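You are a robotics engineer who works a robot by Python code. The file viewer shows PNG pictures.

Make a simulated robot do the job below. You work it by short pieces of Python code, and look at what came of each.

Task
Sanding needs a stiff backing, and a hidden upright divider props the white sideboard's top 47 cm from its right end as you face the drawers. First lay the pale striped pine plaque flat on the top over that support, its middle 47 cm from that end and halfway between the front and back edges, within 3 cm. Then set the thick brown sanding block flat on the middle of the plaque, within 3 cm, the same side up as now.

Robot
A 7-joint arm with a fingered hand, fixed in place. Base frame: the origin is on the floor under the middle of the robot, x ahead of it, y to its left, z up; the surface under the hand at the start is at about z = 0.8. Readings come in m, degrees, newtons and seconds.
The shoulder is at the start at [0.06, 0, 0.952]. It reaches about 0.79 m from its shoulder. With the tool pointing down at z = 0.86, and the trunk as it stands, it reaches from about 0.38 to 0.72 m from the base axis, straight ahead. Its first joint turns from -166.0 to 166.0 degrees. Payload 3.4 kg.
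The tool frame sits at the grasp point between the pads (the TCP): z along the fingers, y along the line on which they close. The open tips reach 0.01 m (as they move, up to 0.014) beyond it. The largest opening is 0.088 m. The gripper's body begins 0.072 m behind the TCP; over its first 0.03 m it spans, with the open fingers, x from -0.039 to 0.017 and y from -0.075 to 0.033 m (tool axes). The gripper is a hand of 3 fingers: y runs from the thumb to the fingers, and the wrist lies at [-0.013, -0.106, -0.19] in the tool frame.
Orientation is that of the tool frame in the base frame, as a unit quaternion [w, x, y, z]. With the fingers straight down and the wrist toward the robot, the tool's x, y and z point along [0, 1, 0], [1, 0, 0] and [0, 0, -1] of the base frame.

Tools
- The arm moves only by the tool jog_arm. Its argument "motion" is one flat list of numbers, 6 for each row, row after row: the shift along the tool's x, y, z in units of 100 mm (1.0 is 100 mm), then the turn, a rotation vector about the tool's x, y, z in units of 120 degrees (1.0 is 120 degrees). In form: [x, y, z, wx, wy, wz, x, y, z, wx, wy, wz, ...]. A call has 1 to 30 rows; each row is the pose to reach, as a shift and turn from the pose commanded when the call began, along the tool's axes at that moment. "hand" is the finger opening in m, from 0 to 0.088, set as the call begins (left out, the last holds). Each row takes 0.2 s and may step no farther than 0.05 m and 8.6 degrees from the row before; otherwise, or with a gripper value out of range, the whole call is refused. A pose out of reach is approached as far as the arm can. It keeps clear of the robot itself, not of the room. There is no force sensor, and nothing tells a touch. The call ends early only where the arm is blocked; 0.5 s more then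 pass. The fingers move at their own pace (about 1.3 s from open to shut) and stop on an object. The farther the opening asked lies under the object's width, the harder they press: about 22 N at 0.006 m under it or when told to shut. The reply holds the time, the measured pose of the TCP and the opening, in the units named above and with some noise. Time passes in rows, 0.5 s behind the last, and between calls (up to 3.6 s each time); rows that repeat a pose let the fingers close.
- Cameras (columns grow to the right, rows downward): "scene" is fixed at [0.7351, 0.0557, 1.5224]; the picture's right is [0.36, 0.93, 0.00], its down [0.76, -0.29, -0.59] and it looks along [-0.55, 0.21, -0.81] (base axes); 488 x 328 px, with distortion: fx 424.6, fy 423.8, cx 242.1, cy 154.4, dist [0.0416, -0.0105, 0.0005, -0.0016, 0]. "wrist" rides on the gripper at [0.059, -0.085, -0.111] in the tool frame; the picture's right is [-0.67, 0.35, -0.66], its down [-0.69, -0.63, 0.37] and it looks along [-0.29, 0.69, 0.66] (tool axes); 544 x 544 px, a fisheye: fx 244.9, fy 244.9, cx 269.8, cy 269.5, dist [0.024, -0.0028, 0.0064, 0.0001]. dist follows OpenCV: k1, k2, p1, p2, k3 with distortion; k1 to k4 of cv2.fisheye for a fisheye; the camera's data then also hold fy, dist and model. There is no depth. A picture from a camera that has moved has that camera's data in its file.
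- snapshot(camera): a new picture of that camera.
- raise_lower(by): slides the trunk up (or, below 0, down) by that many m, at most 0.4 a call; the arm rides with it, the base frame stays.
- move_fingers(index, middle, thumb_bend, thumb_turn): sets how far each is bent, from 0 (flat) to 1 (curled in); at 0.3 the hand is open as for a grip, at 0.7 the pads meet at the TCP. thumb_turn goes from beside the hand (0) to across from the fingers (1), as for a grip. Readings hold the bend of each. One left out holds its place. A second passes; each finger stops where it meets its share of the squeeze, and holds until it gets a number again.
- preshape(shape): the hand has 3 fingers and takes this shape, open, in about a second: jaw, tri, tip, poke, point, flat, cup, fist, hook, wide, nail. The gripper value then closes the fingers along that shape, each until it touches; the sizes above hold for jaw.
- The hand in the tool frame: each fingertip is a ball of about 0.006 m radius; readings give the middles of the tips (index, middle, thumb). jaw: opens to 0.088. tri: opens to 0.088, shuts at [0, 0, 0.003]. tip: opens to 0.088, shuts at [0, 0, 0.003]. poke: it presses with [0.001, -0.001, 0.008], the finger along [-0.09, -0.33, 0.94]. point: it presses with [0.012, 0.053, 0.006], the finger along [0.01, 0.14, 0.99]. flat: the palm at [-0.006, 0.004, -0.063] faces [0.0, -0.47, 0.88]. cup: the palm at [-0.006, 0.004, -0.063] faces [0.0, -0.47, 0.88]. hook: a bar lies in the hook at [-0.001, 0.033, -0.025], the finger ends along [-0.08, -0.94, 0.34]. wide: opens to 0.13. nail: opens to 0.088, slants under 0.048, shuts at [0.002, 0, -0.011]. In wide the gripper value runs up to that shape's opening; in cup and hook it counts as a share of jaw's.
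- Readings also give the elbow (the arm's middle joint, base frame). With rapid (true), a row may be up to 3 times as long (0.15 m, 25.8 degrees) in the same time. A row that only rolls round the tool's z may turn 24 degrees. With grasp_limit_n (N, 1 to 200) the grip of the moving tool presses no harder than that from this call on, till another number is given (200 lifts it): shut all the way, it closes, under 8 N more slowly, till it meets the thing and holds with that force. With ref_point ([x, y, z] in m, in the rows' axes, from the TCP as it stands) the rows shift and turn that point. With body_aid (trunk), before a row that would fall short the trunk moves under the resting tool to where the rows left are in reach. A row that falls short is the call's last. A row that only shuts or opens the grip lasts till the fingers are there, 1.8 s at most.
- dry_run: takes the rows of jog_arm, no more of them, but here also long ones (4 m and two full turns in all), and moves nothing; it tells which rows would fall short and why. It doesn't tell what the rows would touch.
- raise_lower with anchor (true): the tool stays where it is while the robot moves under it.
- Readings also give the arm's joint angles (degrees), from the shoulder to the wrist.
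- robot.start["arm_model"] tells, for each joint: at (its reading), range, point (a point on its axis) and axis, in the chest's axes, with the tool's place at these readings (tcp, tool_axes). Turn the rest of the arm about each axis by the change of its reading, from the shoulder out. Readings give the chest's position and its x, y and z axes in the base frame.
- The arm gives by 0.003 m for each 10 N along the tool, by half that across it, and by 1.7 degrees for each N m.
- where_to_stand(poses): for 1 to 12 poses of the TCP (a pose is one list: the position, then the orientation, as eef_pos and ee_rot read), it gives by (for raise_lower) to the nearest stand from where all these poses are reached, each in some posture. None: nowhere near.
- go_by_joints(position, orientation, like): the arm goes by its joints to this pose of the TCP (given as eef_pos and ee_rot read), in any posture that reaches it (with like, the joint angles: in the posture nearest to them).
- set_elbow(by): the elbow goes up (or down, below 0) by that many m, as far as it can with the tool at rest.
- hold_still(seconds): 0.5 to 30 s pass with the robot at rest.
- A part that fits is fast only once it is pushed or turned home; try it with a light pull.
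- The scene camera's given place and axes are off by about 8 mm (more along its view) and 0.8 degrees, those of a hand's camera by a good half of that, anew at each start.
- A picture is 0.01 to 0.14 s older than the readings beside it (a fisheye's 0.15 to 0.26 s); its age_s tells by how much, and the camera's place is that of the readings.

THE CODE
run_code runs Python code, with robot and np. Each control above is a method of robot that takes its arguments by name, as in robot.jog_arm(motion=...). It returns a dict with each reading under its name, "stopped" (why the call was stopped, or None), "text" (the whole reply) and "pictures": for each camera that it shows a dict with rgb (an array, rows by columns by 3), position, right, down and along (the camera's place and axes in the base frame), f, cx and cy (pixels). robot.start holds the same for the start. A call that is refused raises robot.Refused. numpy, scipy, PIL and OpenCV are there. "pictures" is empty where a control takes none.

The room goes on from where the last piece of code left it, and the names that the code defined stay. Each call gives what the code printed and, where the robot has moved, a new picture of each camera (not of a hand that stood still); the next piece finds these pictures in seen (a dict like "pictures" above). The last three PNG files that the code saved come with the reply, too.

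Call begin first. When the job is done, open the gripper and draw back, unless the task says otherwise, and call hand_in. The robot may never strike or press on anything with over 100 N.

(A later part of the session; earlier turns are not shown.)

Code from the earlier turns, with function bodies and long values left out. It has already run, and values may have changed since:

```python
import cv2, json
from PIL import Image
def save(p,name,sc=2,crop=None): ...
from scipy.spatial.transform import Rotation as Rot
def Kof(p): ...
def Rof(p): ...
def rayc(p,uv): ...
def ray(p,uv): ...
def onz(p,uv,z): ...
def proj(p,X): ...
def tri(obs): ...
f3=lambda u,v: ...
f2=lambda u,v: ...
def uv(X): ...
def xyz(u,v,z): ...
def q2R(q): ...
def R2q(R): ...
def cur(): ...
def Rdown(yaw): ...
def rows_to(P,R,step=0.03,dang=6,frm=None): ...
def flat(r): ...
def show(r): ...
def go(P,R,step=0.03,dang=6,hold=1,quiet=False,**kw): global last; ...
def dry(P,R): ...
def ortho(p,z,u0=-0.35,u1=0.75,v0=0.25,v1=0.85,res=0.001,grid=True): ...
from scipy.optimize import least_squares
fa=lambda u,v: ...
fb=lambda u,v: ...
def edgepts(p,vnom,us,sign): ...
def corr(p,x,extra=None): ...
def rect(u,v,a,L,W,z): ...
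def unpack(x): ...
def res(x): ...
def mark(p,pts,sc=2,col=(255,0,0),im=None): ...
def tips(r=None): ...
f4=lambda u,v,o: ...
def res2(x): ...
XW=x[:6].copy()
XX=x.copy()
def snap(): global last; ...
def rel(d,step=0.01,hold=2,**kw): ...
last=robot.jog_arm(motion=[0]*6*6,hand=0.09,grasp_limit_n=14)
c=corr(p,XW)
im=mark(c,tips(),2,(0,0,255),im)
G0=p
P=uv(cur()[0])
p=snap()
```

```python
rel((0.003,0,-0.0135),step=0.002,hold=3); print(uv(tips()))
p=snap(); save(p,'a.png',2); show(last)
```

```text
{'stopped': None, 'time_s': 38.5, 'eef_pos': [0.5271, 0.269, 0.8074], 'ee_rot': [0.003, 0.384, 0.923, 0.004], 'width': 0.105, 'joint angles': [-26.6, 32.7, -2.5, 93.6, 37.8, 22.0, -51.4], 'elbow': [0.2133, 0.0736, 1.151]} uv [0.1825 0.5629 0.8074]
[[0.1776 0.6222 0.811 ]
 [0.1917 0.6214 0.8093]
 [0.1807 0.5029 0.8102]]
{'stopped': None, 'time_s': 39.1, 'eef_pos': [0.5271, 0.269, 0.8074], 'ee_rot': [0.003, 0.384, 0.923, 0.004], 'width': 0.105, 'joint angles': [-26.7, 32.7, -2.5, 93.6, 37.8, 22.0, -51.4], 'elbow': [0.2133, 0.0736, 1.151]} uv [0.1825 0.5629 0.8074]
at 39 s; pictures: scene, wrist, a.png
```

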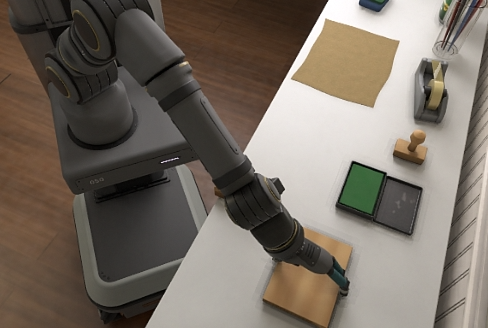

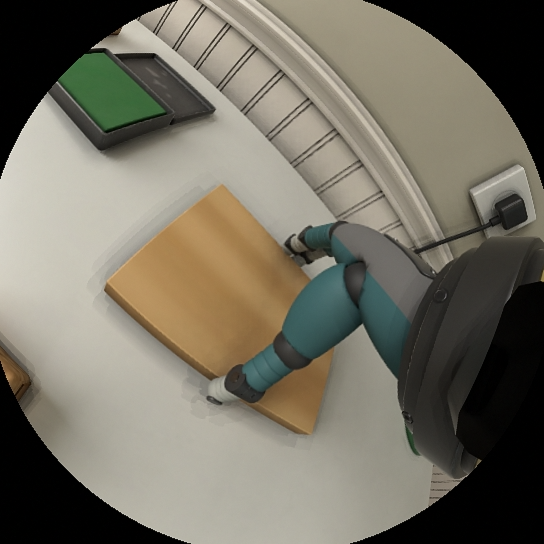

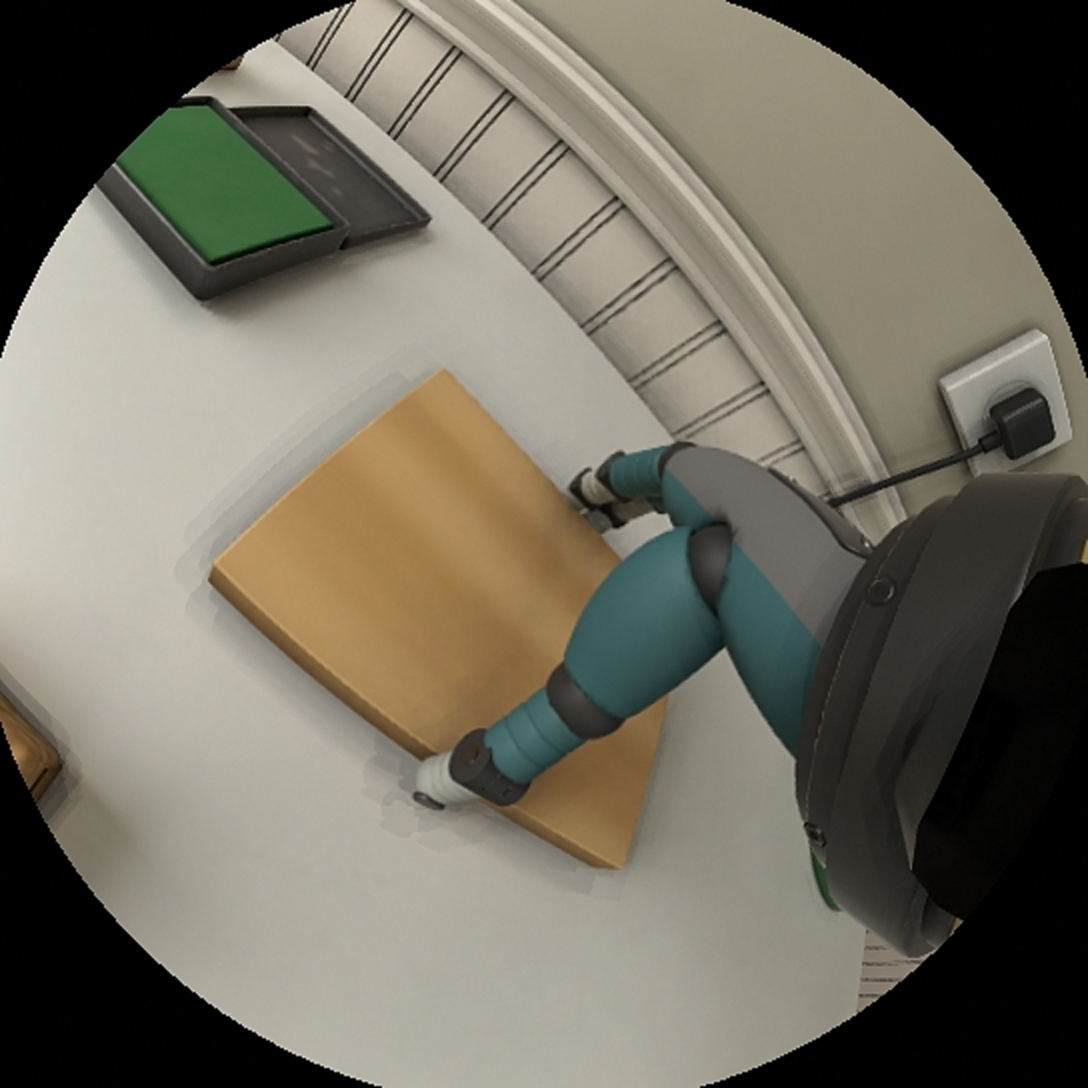

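```python
last=robot.jog_arm(motion=[0]*6*6,hand=0.13); show(last)
rel((0,0,0.04),step=0.008,hold=0)
go(xyz(0.18,0.53,0.93),Rdown(45),step=0.025)
A1=snap(); save(A1,'a.png',2)
go(xyz(0.18,0.50,0.97),Rdown(-45),step=0.025,dang=6)
A2=snap(); save(A2,'b.png',2)
Image.fromarray(np.vstack([ortho(corr(A1,XW),0.799),ortho(corr(A2,XW),0.799)])).save('c.png')
```

```text
{'stopped': None, 'time_s': 41.5, 'eef_pos': [0.5269, 0.2688, 0.8053], 'ee_rot': [0.002, 0.383, 0.924, 0.001], 'width': 0.1296, 'joint angles': [-27.0, 33.1, -3.0, 93.1, 37.4, 22.3, -50.9], 'elbow': [0.2103, 0.0739, 1.1515]} uv [0.1825 0.5626 0.8053]
{'stopped': None, 'time_s': 43.2, 'eef_pos': [0.5266, 0.2687, 0.8459], 'ee_rot': [0.002, 0.383, 0.924, 0.001], 'width': 0.1296, 'joint angles': [-29.9, 29.0, -6.6, 91.7, 33.4, 27.7, -45.2], 'elbow': [0.1996, 0.0732, 1.1651]} uv [0.1824 0.5624 0.8459]
{'stopped': None, 'time_s': 44.6, 'eef_pos': [0.5056, 0.2484, 0.9294], 'ee_rot': [-0.001, 0.384, 0.923, 0.002], 'width': 0.1296, 'joint angles': [-31.8, 17.1, -10.1, 92.7, 26.7, 38.2, -38.2], 'elbow': [0.1579, 0.052, 1.1895]} uv [0.1819 0.5332 0.9294]
{'stopped': None, 'time_s': 48.8, 'eef_pos': [0.4782, 0.226, 0.9693], 'ee_rot': [-0.001, 0.923, 0.384, -0.001], 'width': 0.1296, 'joint angles': [-70.4, 27.3, -41.5, 77.2, -19.0, 74.5, 82.2], 'elbow': [0.1299, 0.1246, 1.1724]} uv [0.1783 0.4979 0.9693]
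at 49 s; pictures: scene, wrist, a.png, b.png, c.png
```

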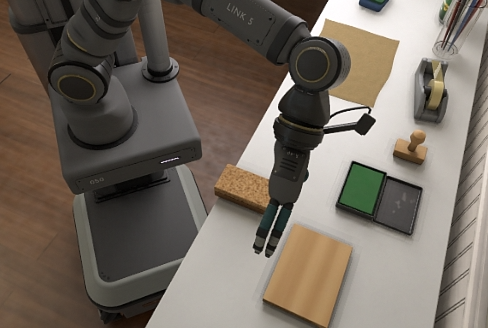

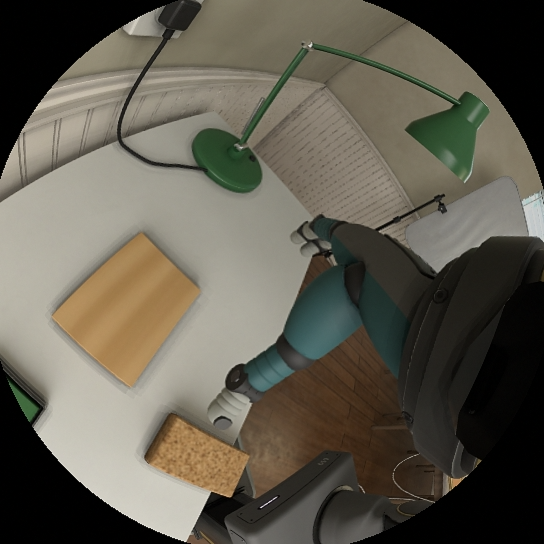

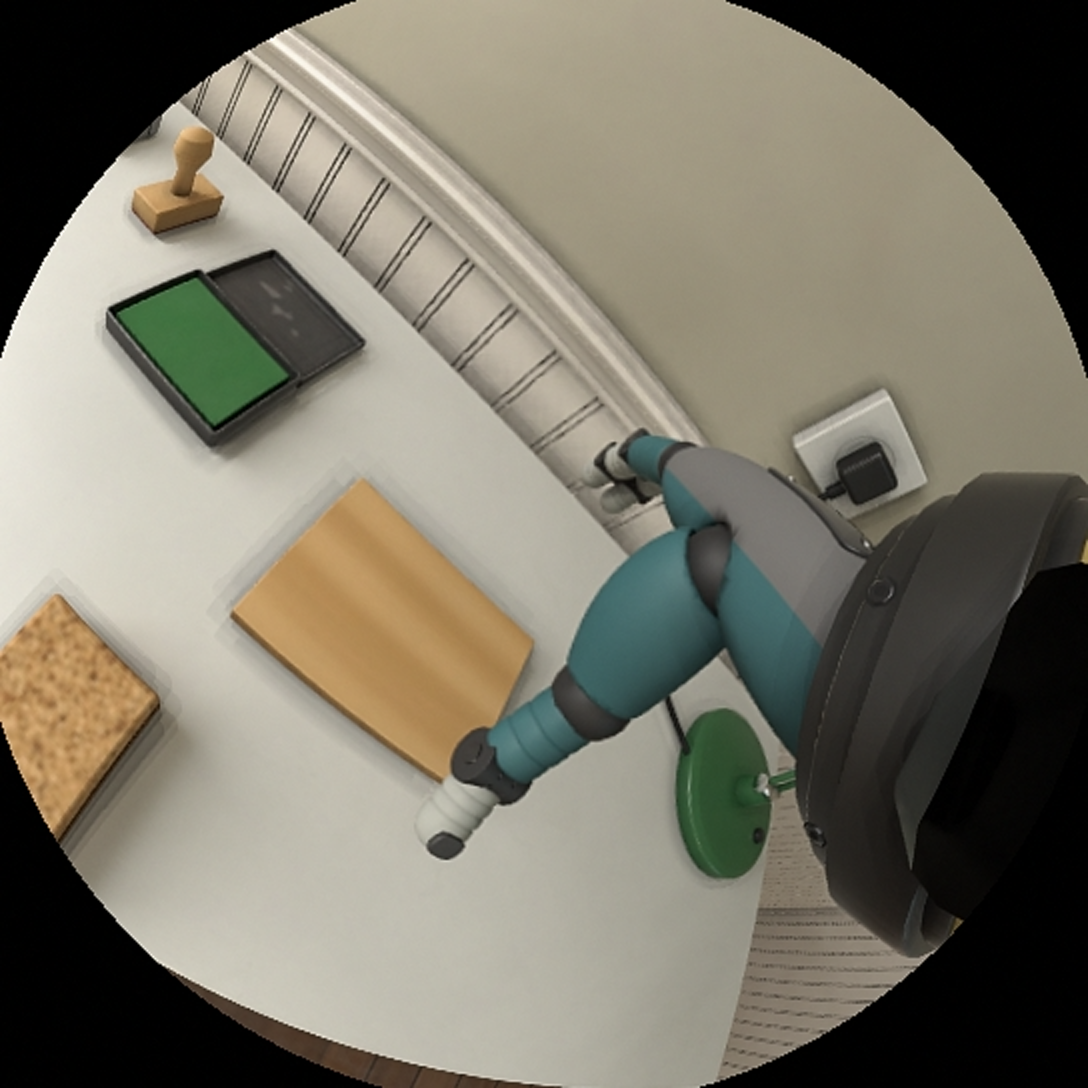

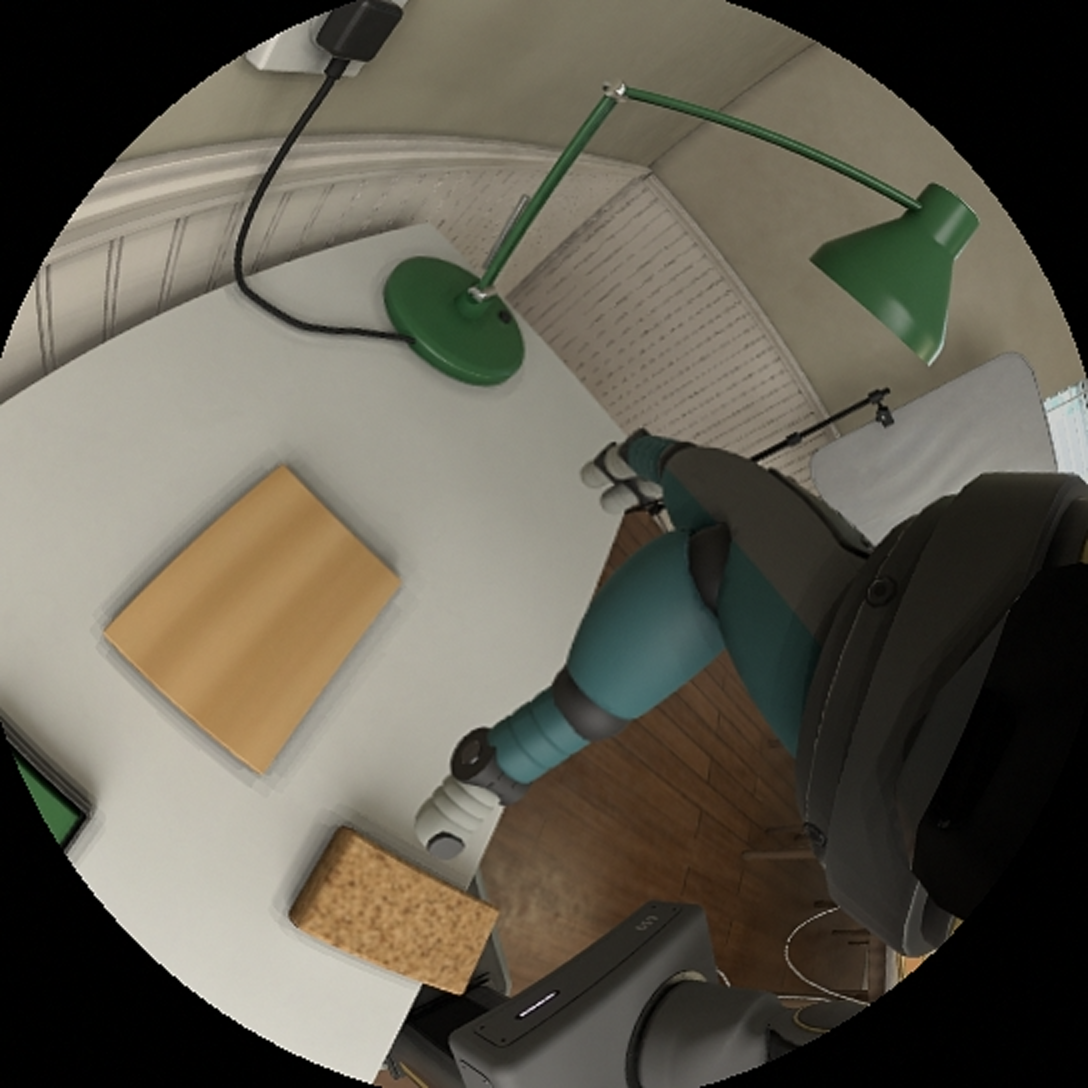

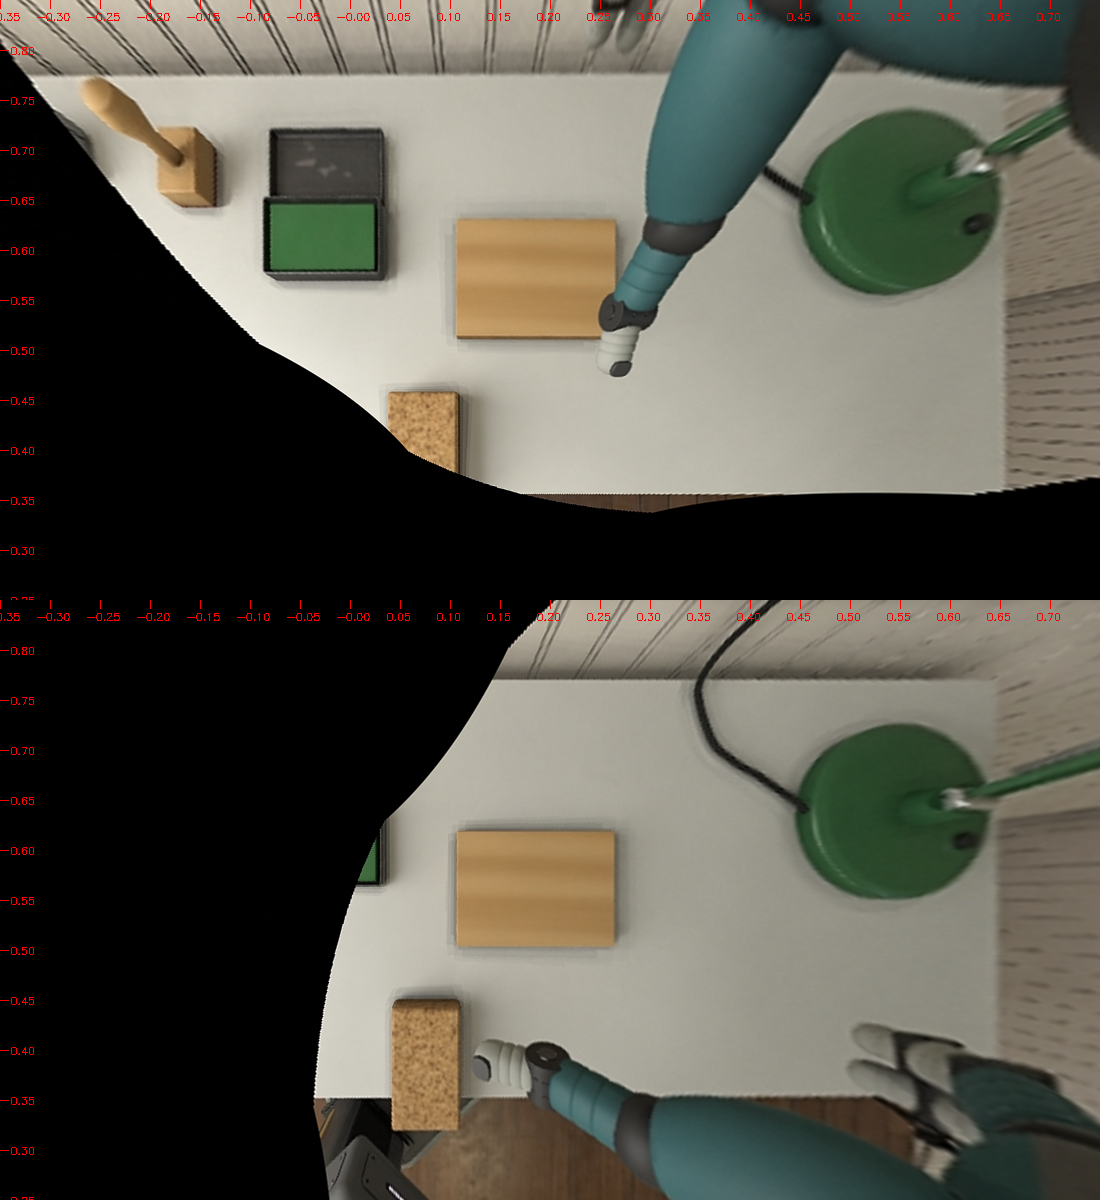

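```python
c=corr(A2,XW); q=uv(onz(c,[f2(284,464),f2(401,582),f2(262,775),f2(104,633)],0.8145)); print(q,q.mean(0))
print('corner',uv(onz(c,[f2(430,223)],0.7995)))
c=corr(A1,XW); q=uv(onz(c,[f2(361,478),f2(533,640),f2(232,610)],0.8145)); print(q,(q[1]+q[2])/2)
last=robot.preshape(shape='jaw')
go(xyz(0.077,0.399,0.90),Rdown(-45),step=0.025,hand=0.088)
go(xyz(0.077,0.399,0.86),Rdown(-45),step=0.015)
p=snap(); show(last); c=corr(p,XW)
im=mark(c,list(rect(*XX[23:29]).values()),2); im=mark(c,tips(),2,(0,0,255),im)
Image.fromarray(im).save('a.png'); print(uv(tips()))
Image.fromarray(ortho(c,0.829,-0.05,0.3,0.28,0.65,0.0005)).save('b.png')
```

```text
[[0.255  0.6145 0.8145]
 [0.2534 0.5069 0.8145]
 [0.1052 0.5069 0.8145]
 [0.106  0.6147 0.8145]] [0.1799 0.5608 0.8145]
corner [[0.6445 0.7673 0.7995]]
[[0.1074 0.6185 0.8145]
 [0.2551 0.6191 0.8145]
 [0.1071 0.5102 0.8145]] [0.1811 0.5646 0.8145]
{'stopped': None, 'time_s': 52.3, 'eef_pos': [0.3371, 0.2269, 0.9016], 'ee_rot': [0.001, 0.924, 0.382, 0.001], 'width': 0.0799, 'joint angles': [-92.8, 7.1, -38.2, 112.4, -33.9, 72.3, 113.3], 'elbow': [0.0751, 0.0581, 1.2068]} uv [0.0779 0.3988 0.9016]
{'stopped': None, 'time_s': 53.6, 'eef_pos': [0.3358, 0.2275, 0.8618], 'ee_rot': [0.001, 0.924, 0.382, 0.0], 'width': 0.0799, 'joint angles': [-91.3, 11.9, -37.3, 115.7, -32.5, 65.4, 116.0], 'elbow': [0.0763, 0.0805, 1.2022]} uv [0.0766 0.3983 0.8618]
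{'stopped': None, 'time_s': 54.3, 'eef_pos': [0.3357, 0.2276, 0.8617], 'ee_rot': [0.001, 0.924, 0.382, 0.0], 'width': 0.0799, 'joint angles': [-91.3, 11.9, -37.3, 115.8, -32.5, 65.3, 116.1], 'elbow': [0.0763, 0.0805, 1.2022]} uv [0.0764 0.3983 0.8617]
[[0.126  0.4035 0.8604]
 [0.1264 0.3897 0.8594]
 [0.0262 0.3979 0.8608]]
at 55 s; pictures: scene, wrist, a.png, b.png
```

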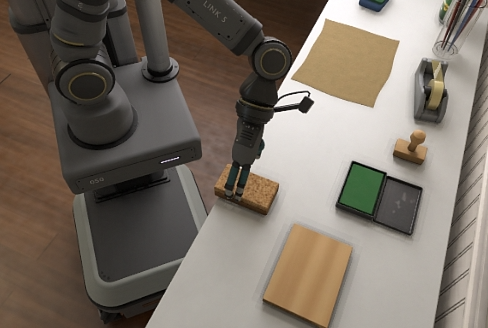

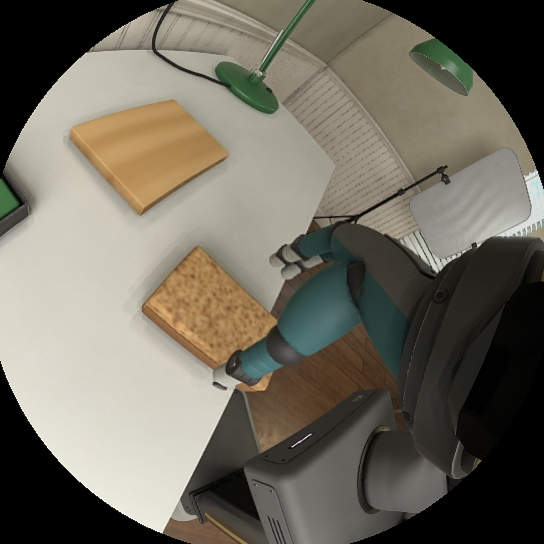

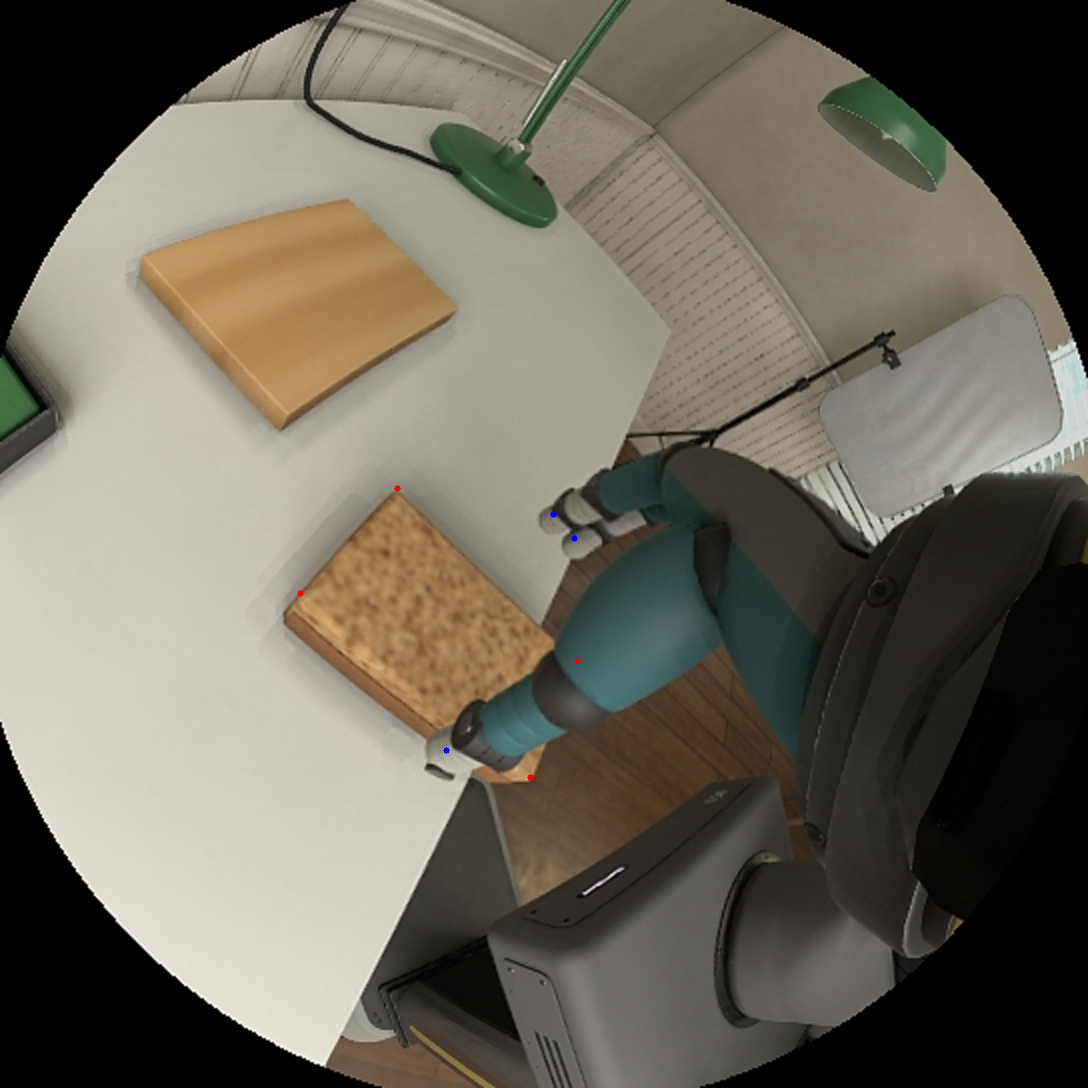

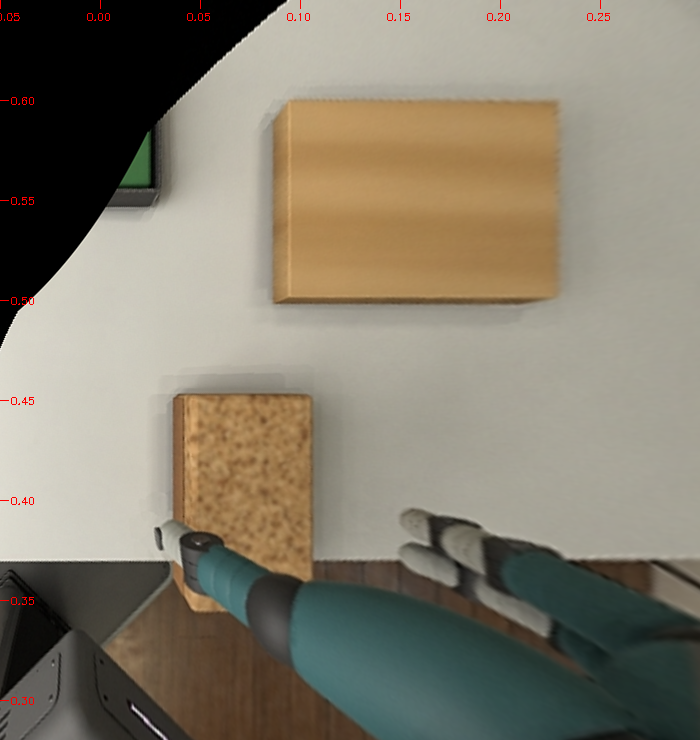

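```python
P=uv(cur()[0])
rel((0.077-P[0],0.3995-P[1],0.818-P[2]),step=0.008); print(uv(tips()))
last=robot.jog_arm(motion=[0]*6*7,hand=0.045,grasp_limit_n=14); show(last); print(uv(tips()),last['bend'])
G1=snap(); save(G1,'a.png',2); show(last); Pg2=cur()[0]
```

```text
{'stopped': None, 'time_s': 58.5, 'eef_pos': [0.3379, 0.2285, 0.816], 'ee_rot': [0.001, 0.924, 0.382, 0.0], 'width': 0.0799, 'joint angles': [-92.3, 19.5, -39.4, 117.7, -29.3, 57.1, 117.4], 'elbow': [0.0751, 0.1136, 1.1883]} uv [0.0774 0.4005 0.816 ]
[[0.127  0.4057 0.8147]
 [0.1274 0.3919 0.8137]
 [0.0272 0.4001 0.8151]]
{'stopped': None, 'time_s': 60.9, 'eef_pos': [0.3378, 0.2285, 0.816], 'ee_rot': [0.001, 0.924, 0.382, 0.0], 'width': 0.0565, 'joint angles': [-92.3, 19.5, -39.4, 117.7, -29.3, 57.1, 117.4], 'elbow': [0.0751, 0.1136, 1.1883]} uv [0.0773 0.4004 0.816 ]
[[0.1118 0.4058 0.8131]
 [0.1131 0.3921 0.8124]
 [0.0432 0.4008 0.8128]] [0.44, 0.43, 0.45, 0.99]
{'stopped': None, 'time_s': 61.5, 'eef_pos': [0.3378, 0.2285, 0.816], 'ee_rot': [0.001, 0.924, 0.382, 0.0], 'width': 0.0565, 'joint angles': [-92.3, 19.5, -39.4, 117.7, -29.3, 57.1, 117.4], 'elbow': [0.0751, 0.1136, 1.1883]} uv [0.0773 0.4004 0.816 ]
at 61 s; pictures: scene, wrist, a.png
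```

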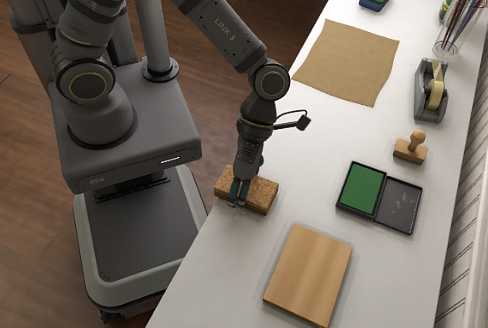

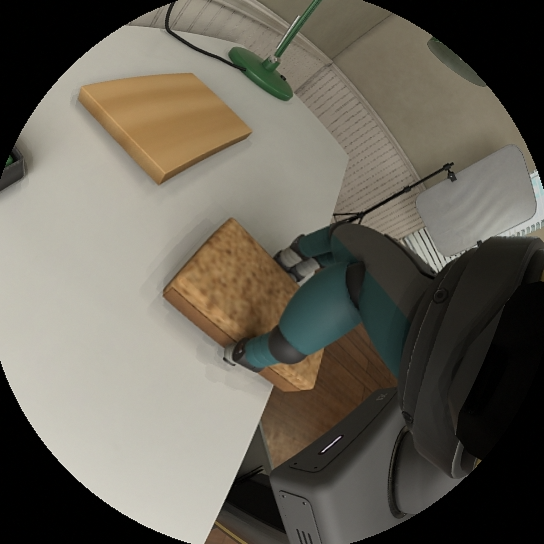

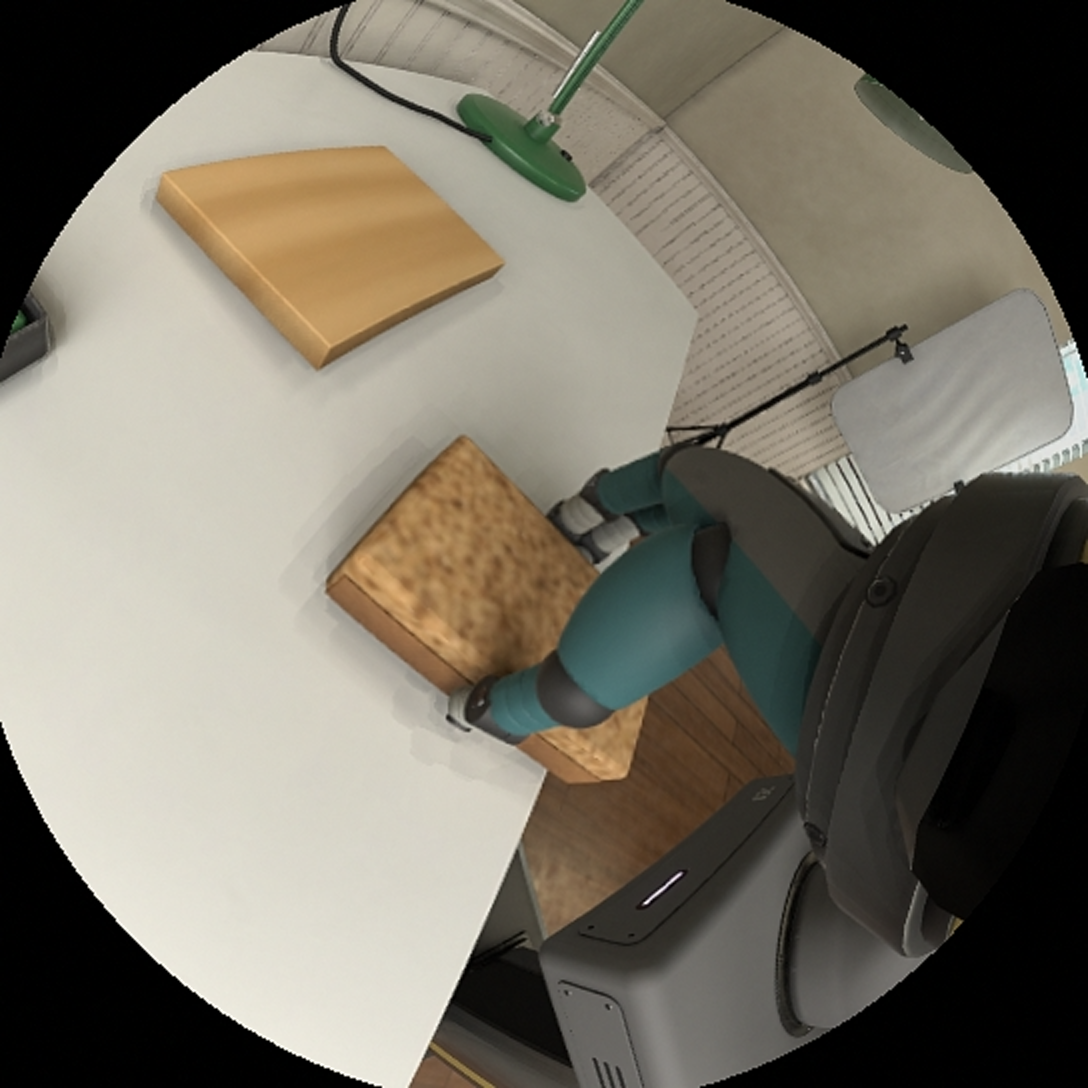

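```python
rel((0,0,0.012),step=0.004,hold=0)
rel((0,0.02,0.03),step=0.007)
p=snap(); show(last)
Image.fromarray(np.hstack([G1['rgb'],p['rgb']])).save('b.png')
dry(xyz(0.181,0.563,0.86),Rdown(45))
```

```text
{'stopped': None, 'time_s': 62.6, 'eef_pos': [0.338, 0.229, 0.8269], 'ee_rot': [0.0, 0.925, 0.381, 0.0], 'width': 0.0564, 'joint angles': [-92.8, 17.6, -39.6, 117.3, -30.0, 59.0, 117.0], 'elbow': [0.0765, 0.1059, 1.1936]} uv [0.0771 0.4009 0.8269]
{'stopped': None, 'time_s': 64.4, 'eef_pos': [0.3513, 0.2434, 0.8571], 'ee_rot': [0.001, 0.925, 0.381, 0.0], 'width': 0.0564, 'joint angles': [-91.1, 17.7, -39.3, 110.6, -28.6, 64.1, 112.5], 'elbow': [0.0812, 0.1073, 1.1941]} uv [0.0763 0.4205 0.8571]
{'stopped': None, 'time_s': 65.0, 'eef_pos': [0.3511, 0.2434, 0.858], 'ee_rot': [0.001, 0.925, 0.381, 0.0], 'width': 0.0564, 'joint angles': [-91.1, 17.6, -39.3, 110.6, -28.6, 64.1, 112.5], 'elbow': [0.079, 0.1023, 1.1945]} uv [0.0762 0.4204 0.858 ]
every row is in reach
fingertips at the last pose, as now bent (base frame): [[0.548, 0.299, 0.856], [0.558, 0.29, 0.855], [0.503, 0.246, 0.856]]
at 65 s; pictures: scene, wrist, b.png
```

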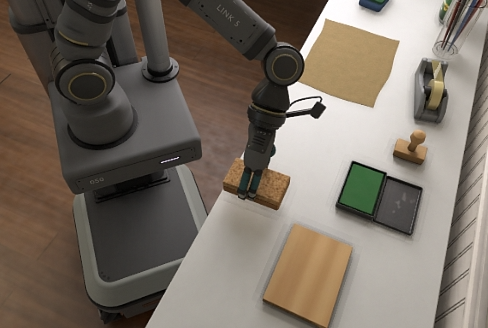

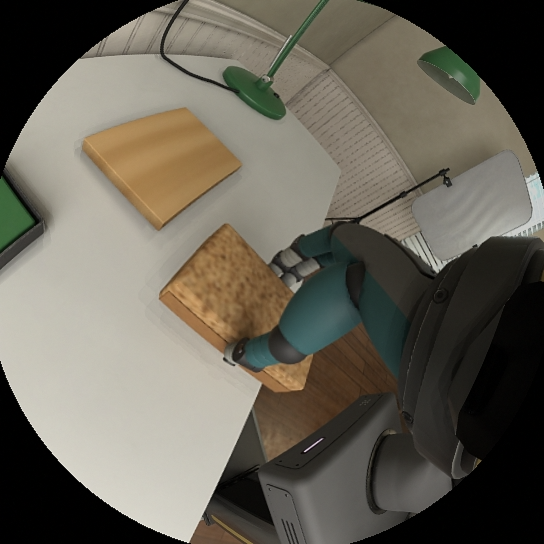

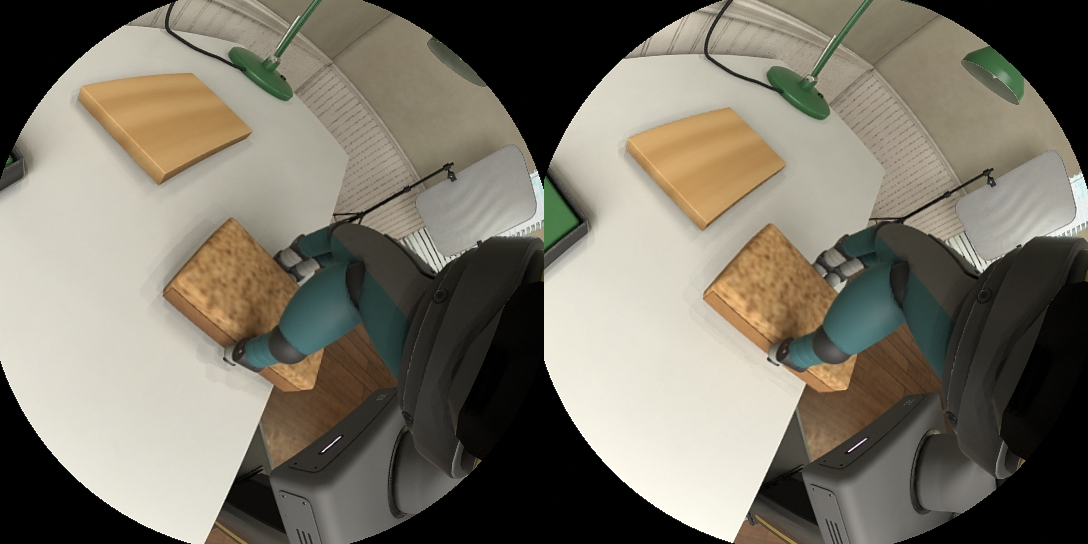

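```python
p1=p
p2=snap(); show(last); print(last['fingertips'],last['bend'])
def cr(p): return cv2.resize(np.ascontiguousarray(p['rgb'][200:410,145:345]),None,fx=3,fy=3,interpolation=cv2.INTER_CUBIC)
Image.fromarray(np.hstack([cr(G1),cr(p1),cr(p2)])).save('b.png')
print(np.abs(p1['rgb'][230:330,170:270].astype(float)-p2['rgb'][230:330,170:270]).mean())
```

```text
{'stopped': None, 'time_s': 65.6, 'eef_pos': [0.3511, 0.2434, 0.8579], 'ee_rot': [0.001, 0.925, 0.381, 0.0], 'width': 0.0564, 'joint angles': [-91.1, 17.6, -39.3, 110.6, -28.6, 64.1, 112.5], 'elbow': [0.079, 0.1023, 1.1945]} uv [0.0762 0.4204 0.8579]
[[0.0054, 0.0345, 0.003], [-0.0083, 0.0358, 0.0037], [0.0003, -0.0341, 0.0031]] [0.44, 0.43, 0.45, 0.99]
14.902733333333334
at 66 s; pictures: scene, wrist, b.png
```

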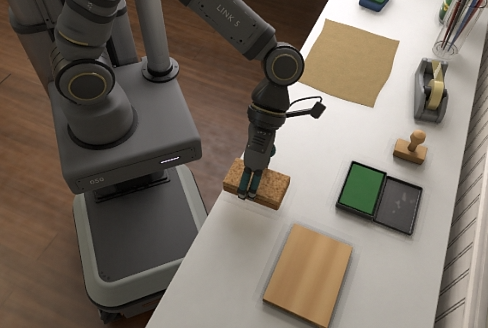

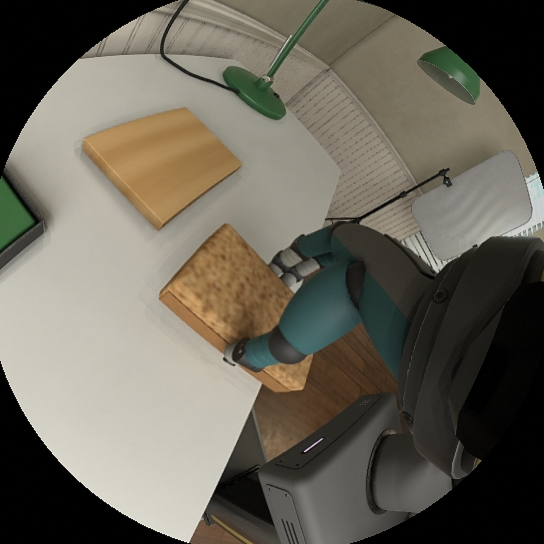

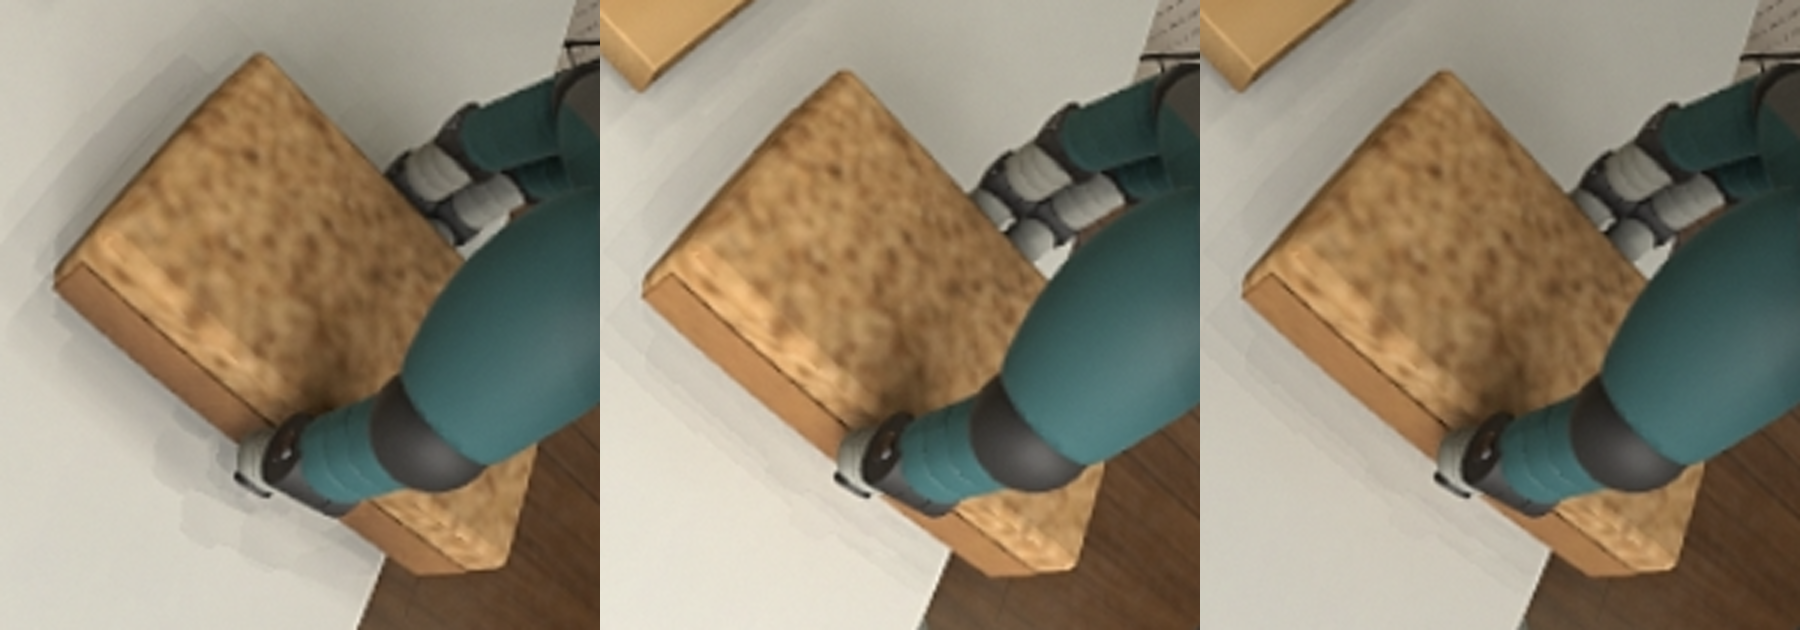

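```python
def blockpose(p):
    g0=cv2.cvtColor(np.ascontiguousarray(G1['rgb']),cv2.COLOR_RGB2GRAY); g1=cv2.cvtColor(np.ascontiguousarray(p['rgb']),cv2.COLOR_RGB2GRAY)
    def nrm(g):
        g=g.astype(np.float32); m=cv2.GaussianBlur(g,(0,0),6); return np.clip(128+(g/m-1)*400,0,255).astype(np.uint8)
    m=np.zeros(g0.shape,np.uint8); cv2.fillPoly(m,[np.array([[232,232],[283,288],[268,318],[240,322],[190,280]])],255); cv2.fillPoly(m,[np.array([[295,370],[314,362],[310,382]])],255)
    a=cv2.goodFeaturesToTrack(nrm(g0),80,0.02,4,mask=m)
    b,st,e=cv2.calcOpticalFlowPyrLK(nrm(g0),nrm(g1),a,a+np.float32([-5,4]),winSize=(13,13),maxLevel=1,flags=cv2.OPTFLOW_USE_INITIAL_FLOW)
    a=a[st[:,0]==1,0];b=b[st[:,0]==1,0]
    c0=corr(G1,XW); X=onz(c0,a,0.829); C=xyz(0.0773,0.3985,0.829)
    def f(y): return (proj(c0,(X-C)@Rot.from_rotvec(y[:3]).as_matrix().T+C+y[3:])-b).ravel()
    so=least_squares(f,np.zeros(6),loss='soft_l1',f_scale=0.3,x_scale=0.01)
    print(len(a),'med err',np.median(np.abs(so.fun)),'rot(tool axes)',np.degrees(G1['R'].T@so.x[:3]),'shift(tool axes)',G1['R'].T@so.x[3:])
    return so.x
blockpose(p2)
last=robot.jog_arm(motion=[0]*6*3,hand=0.04,grasp_limit_n=20); show(last); print(last['fingertips'])
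p3=snap(); blockpose(p3)
Image.fromarray(np.hstack([cr(G1),cr(p2),cr(p3)])).save('b.png')
```

```text
80 med err 0.06388430122376576 rot(tool axes) [0.6636 1.7195 0.0973] shift(tool axes) [-0.0005 -0.      0.0078]
{'stopped': None, 'time_s': 66.4, 'eef_pos': [0.3511, 0.2434, 0.8579], 'ee_rot': [0.001, 0.925, 0.381, 0.0], 'width': 0.0562, 'joint angles': [-91.1, 17.6, -39.3, 110.6, -28.6, 64.1, 112.5], 'elbow': [0.079, 0.1023, 1.1945]} uv [0.0762 0.4204 0.8579]
[[0.0052, 0.0352, 0.0049], [-0.0091, 0.0355, 0.0027], [-0.0003, -0.0336, 0.0029]]
80 med err 0.06137647476798236 rot(tool axes) [ 0.5733 -1.0897 -0.3282] shift(tool axes) [-0.0001  0.0003  0.0078]
at 67 s; pictures: scene, wrist, b.png
```

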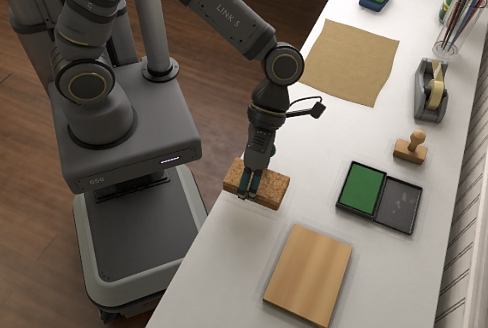

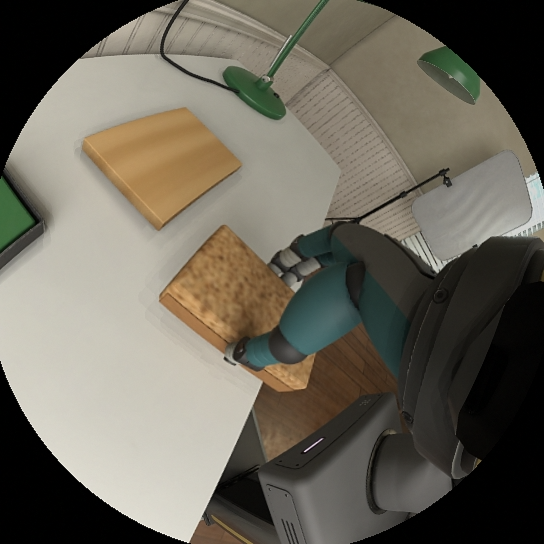

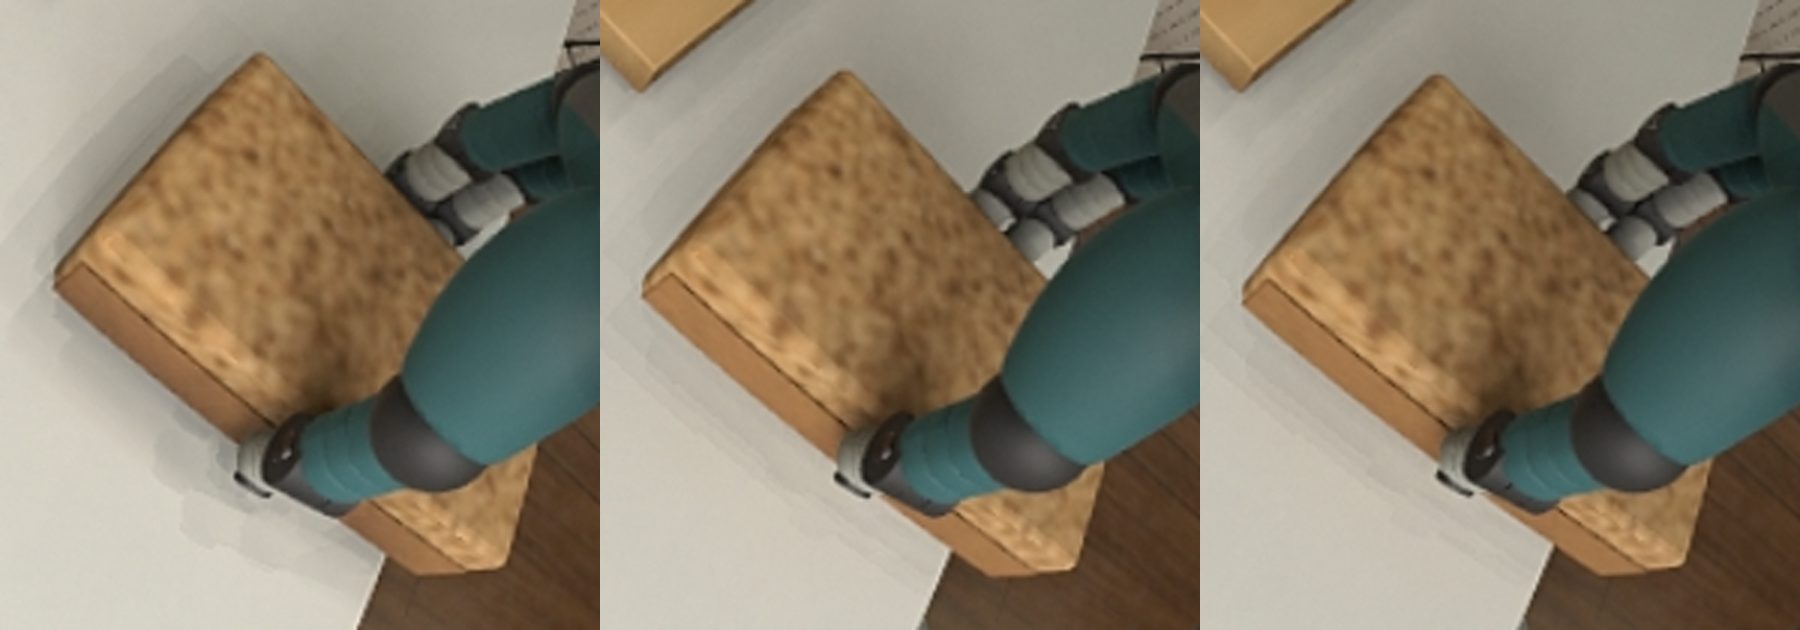

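```python
go(xyz(0.180,0.5635,0.858),Rdown(-45),step=0.008,hold=2)
p=snap(); show(last); y=blockpose(p)
c=corr(p,XW)
Image.fromarray(ortho(c,0.8148,0.0,0.35,0.4,0.75,0.0005)).save('b.png'); save(p,'a.png',2)
```

```text
{'stopped': None, 'time_s': 72.1, 'eef_pos': [0.5255, 0.2708, 0.8571], 'ee_rot': [0.001, 0.923, 0.385, -0.001], 'width': 0.0514, 'joint angles': [-60.1, 47.6, -32.8, 65.7, -14.2, 67.1, 87.4], 'elbow': [0.1807, 0.1741, 1.1055]} uv [0.1801 0.5631 0.8571]
{'stopped': None, 'time_s': 72.7, 'eef_pos': [0.5255, 0.2704, 0.8574], 'ee_rot': [0.001, 0.923, 0.385, 0.0], 'width': 0.0514, 'joint angles': [-60.2, 47.4, -32.9, 66.0, -14.2, 66.9, 87.5], 'elbow': [0.1807, 0.1741, 1.1055]} uv [0.1804 0.5628 0.8574]
80 med err 0.07306607578104263 rot(tool axes) [ 0.9888 -1.1738  0.2444] shift(tool axes) [-0.0001  0.0003  0.0073]
at 73 s; pictures: scene, wrist, b.png, a.png
```

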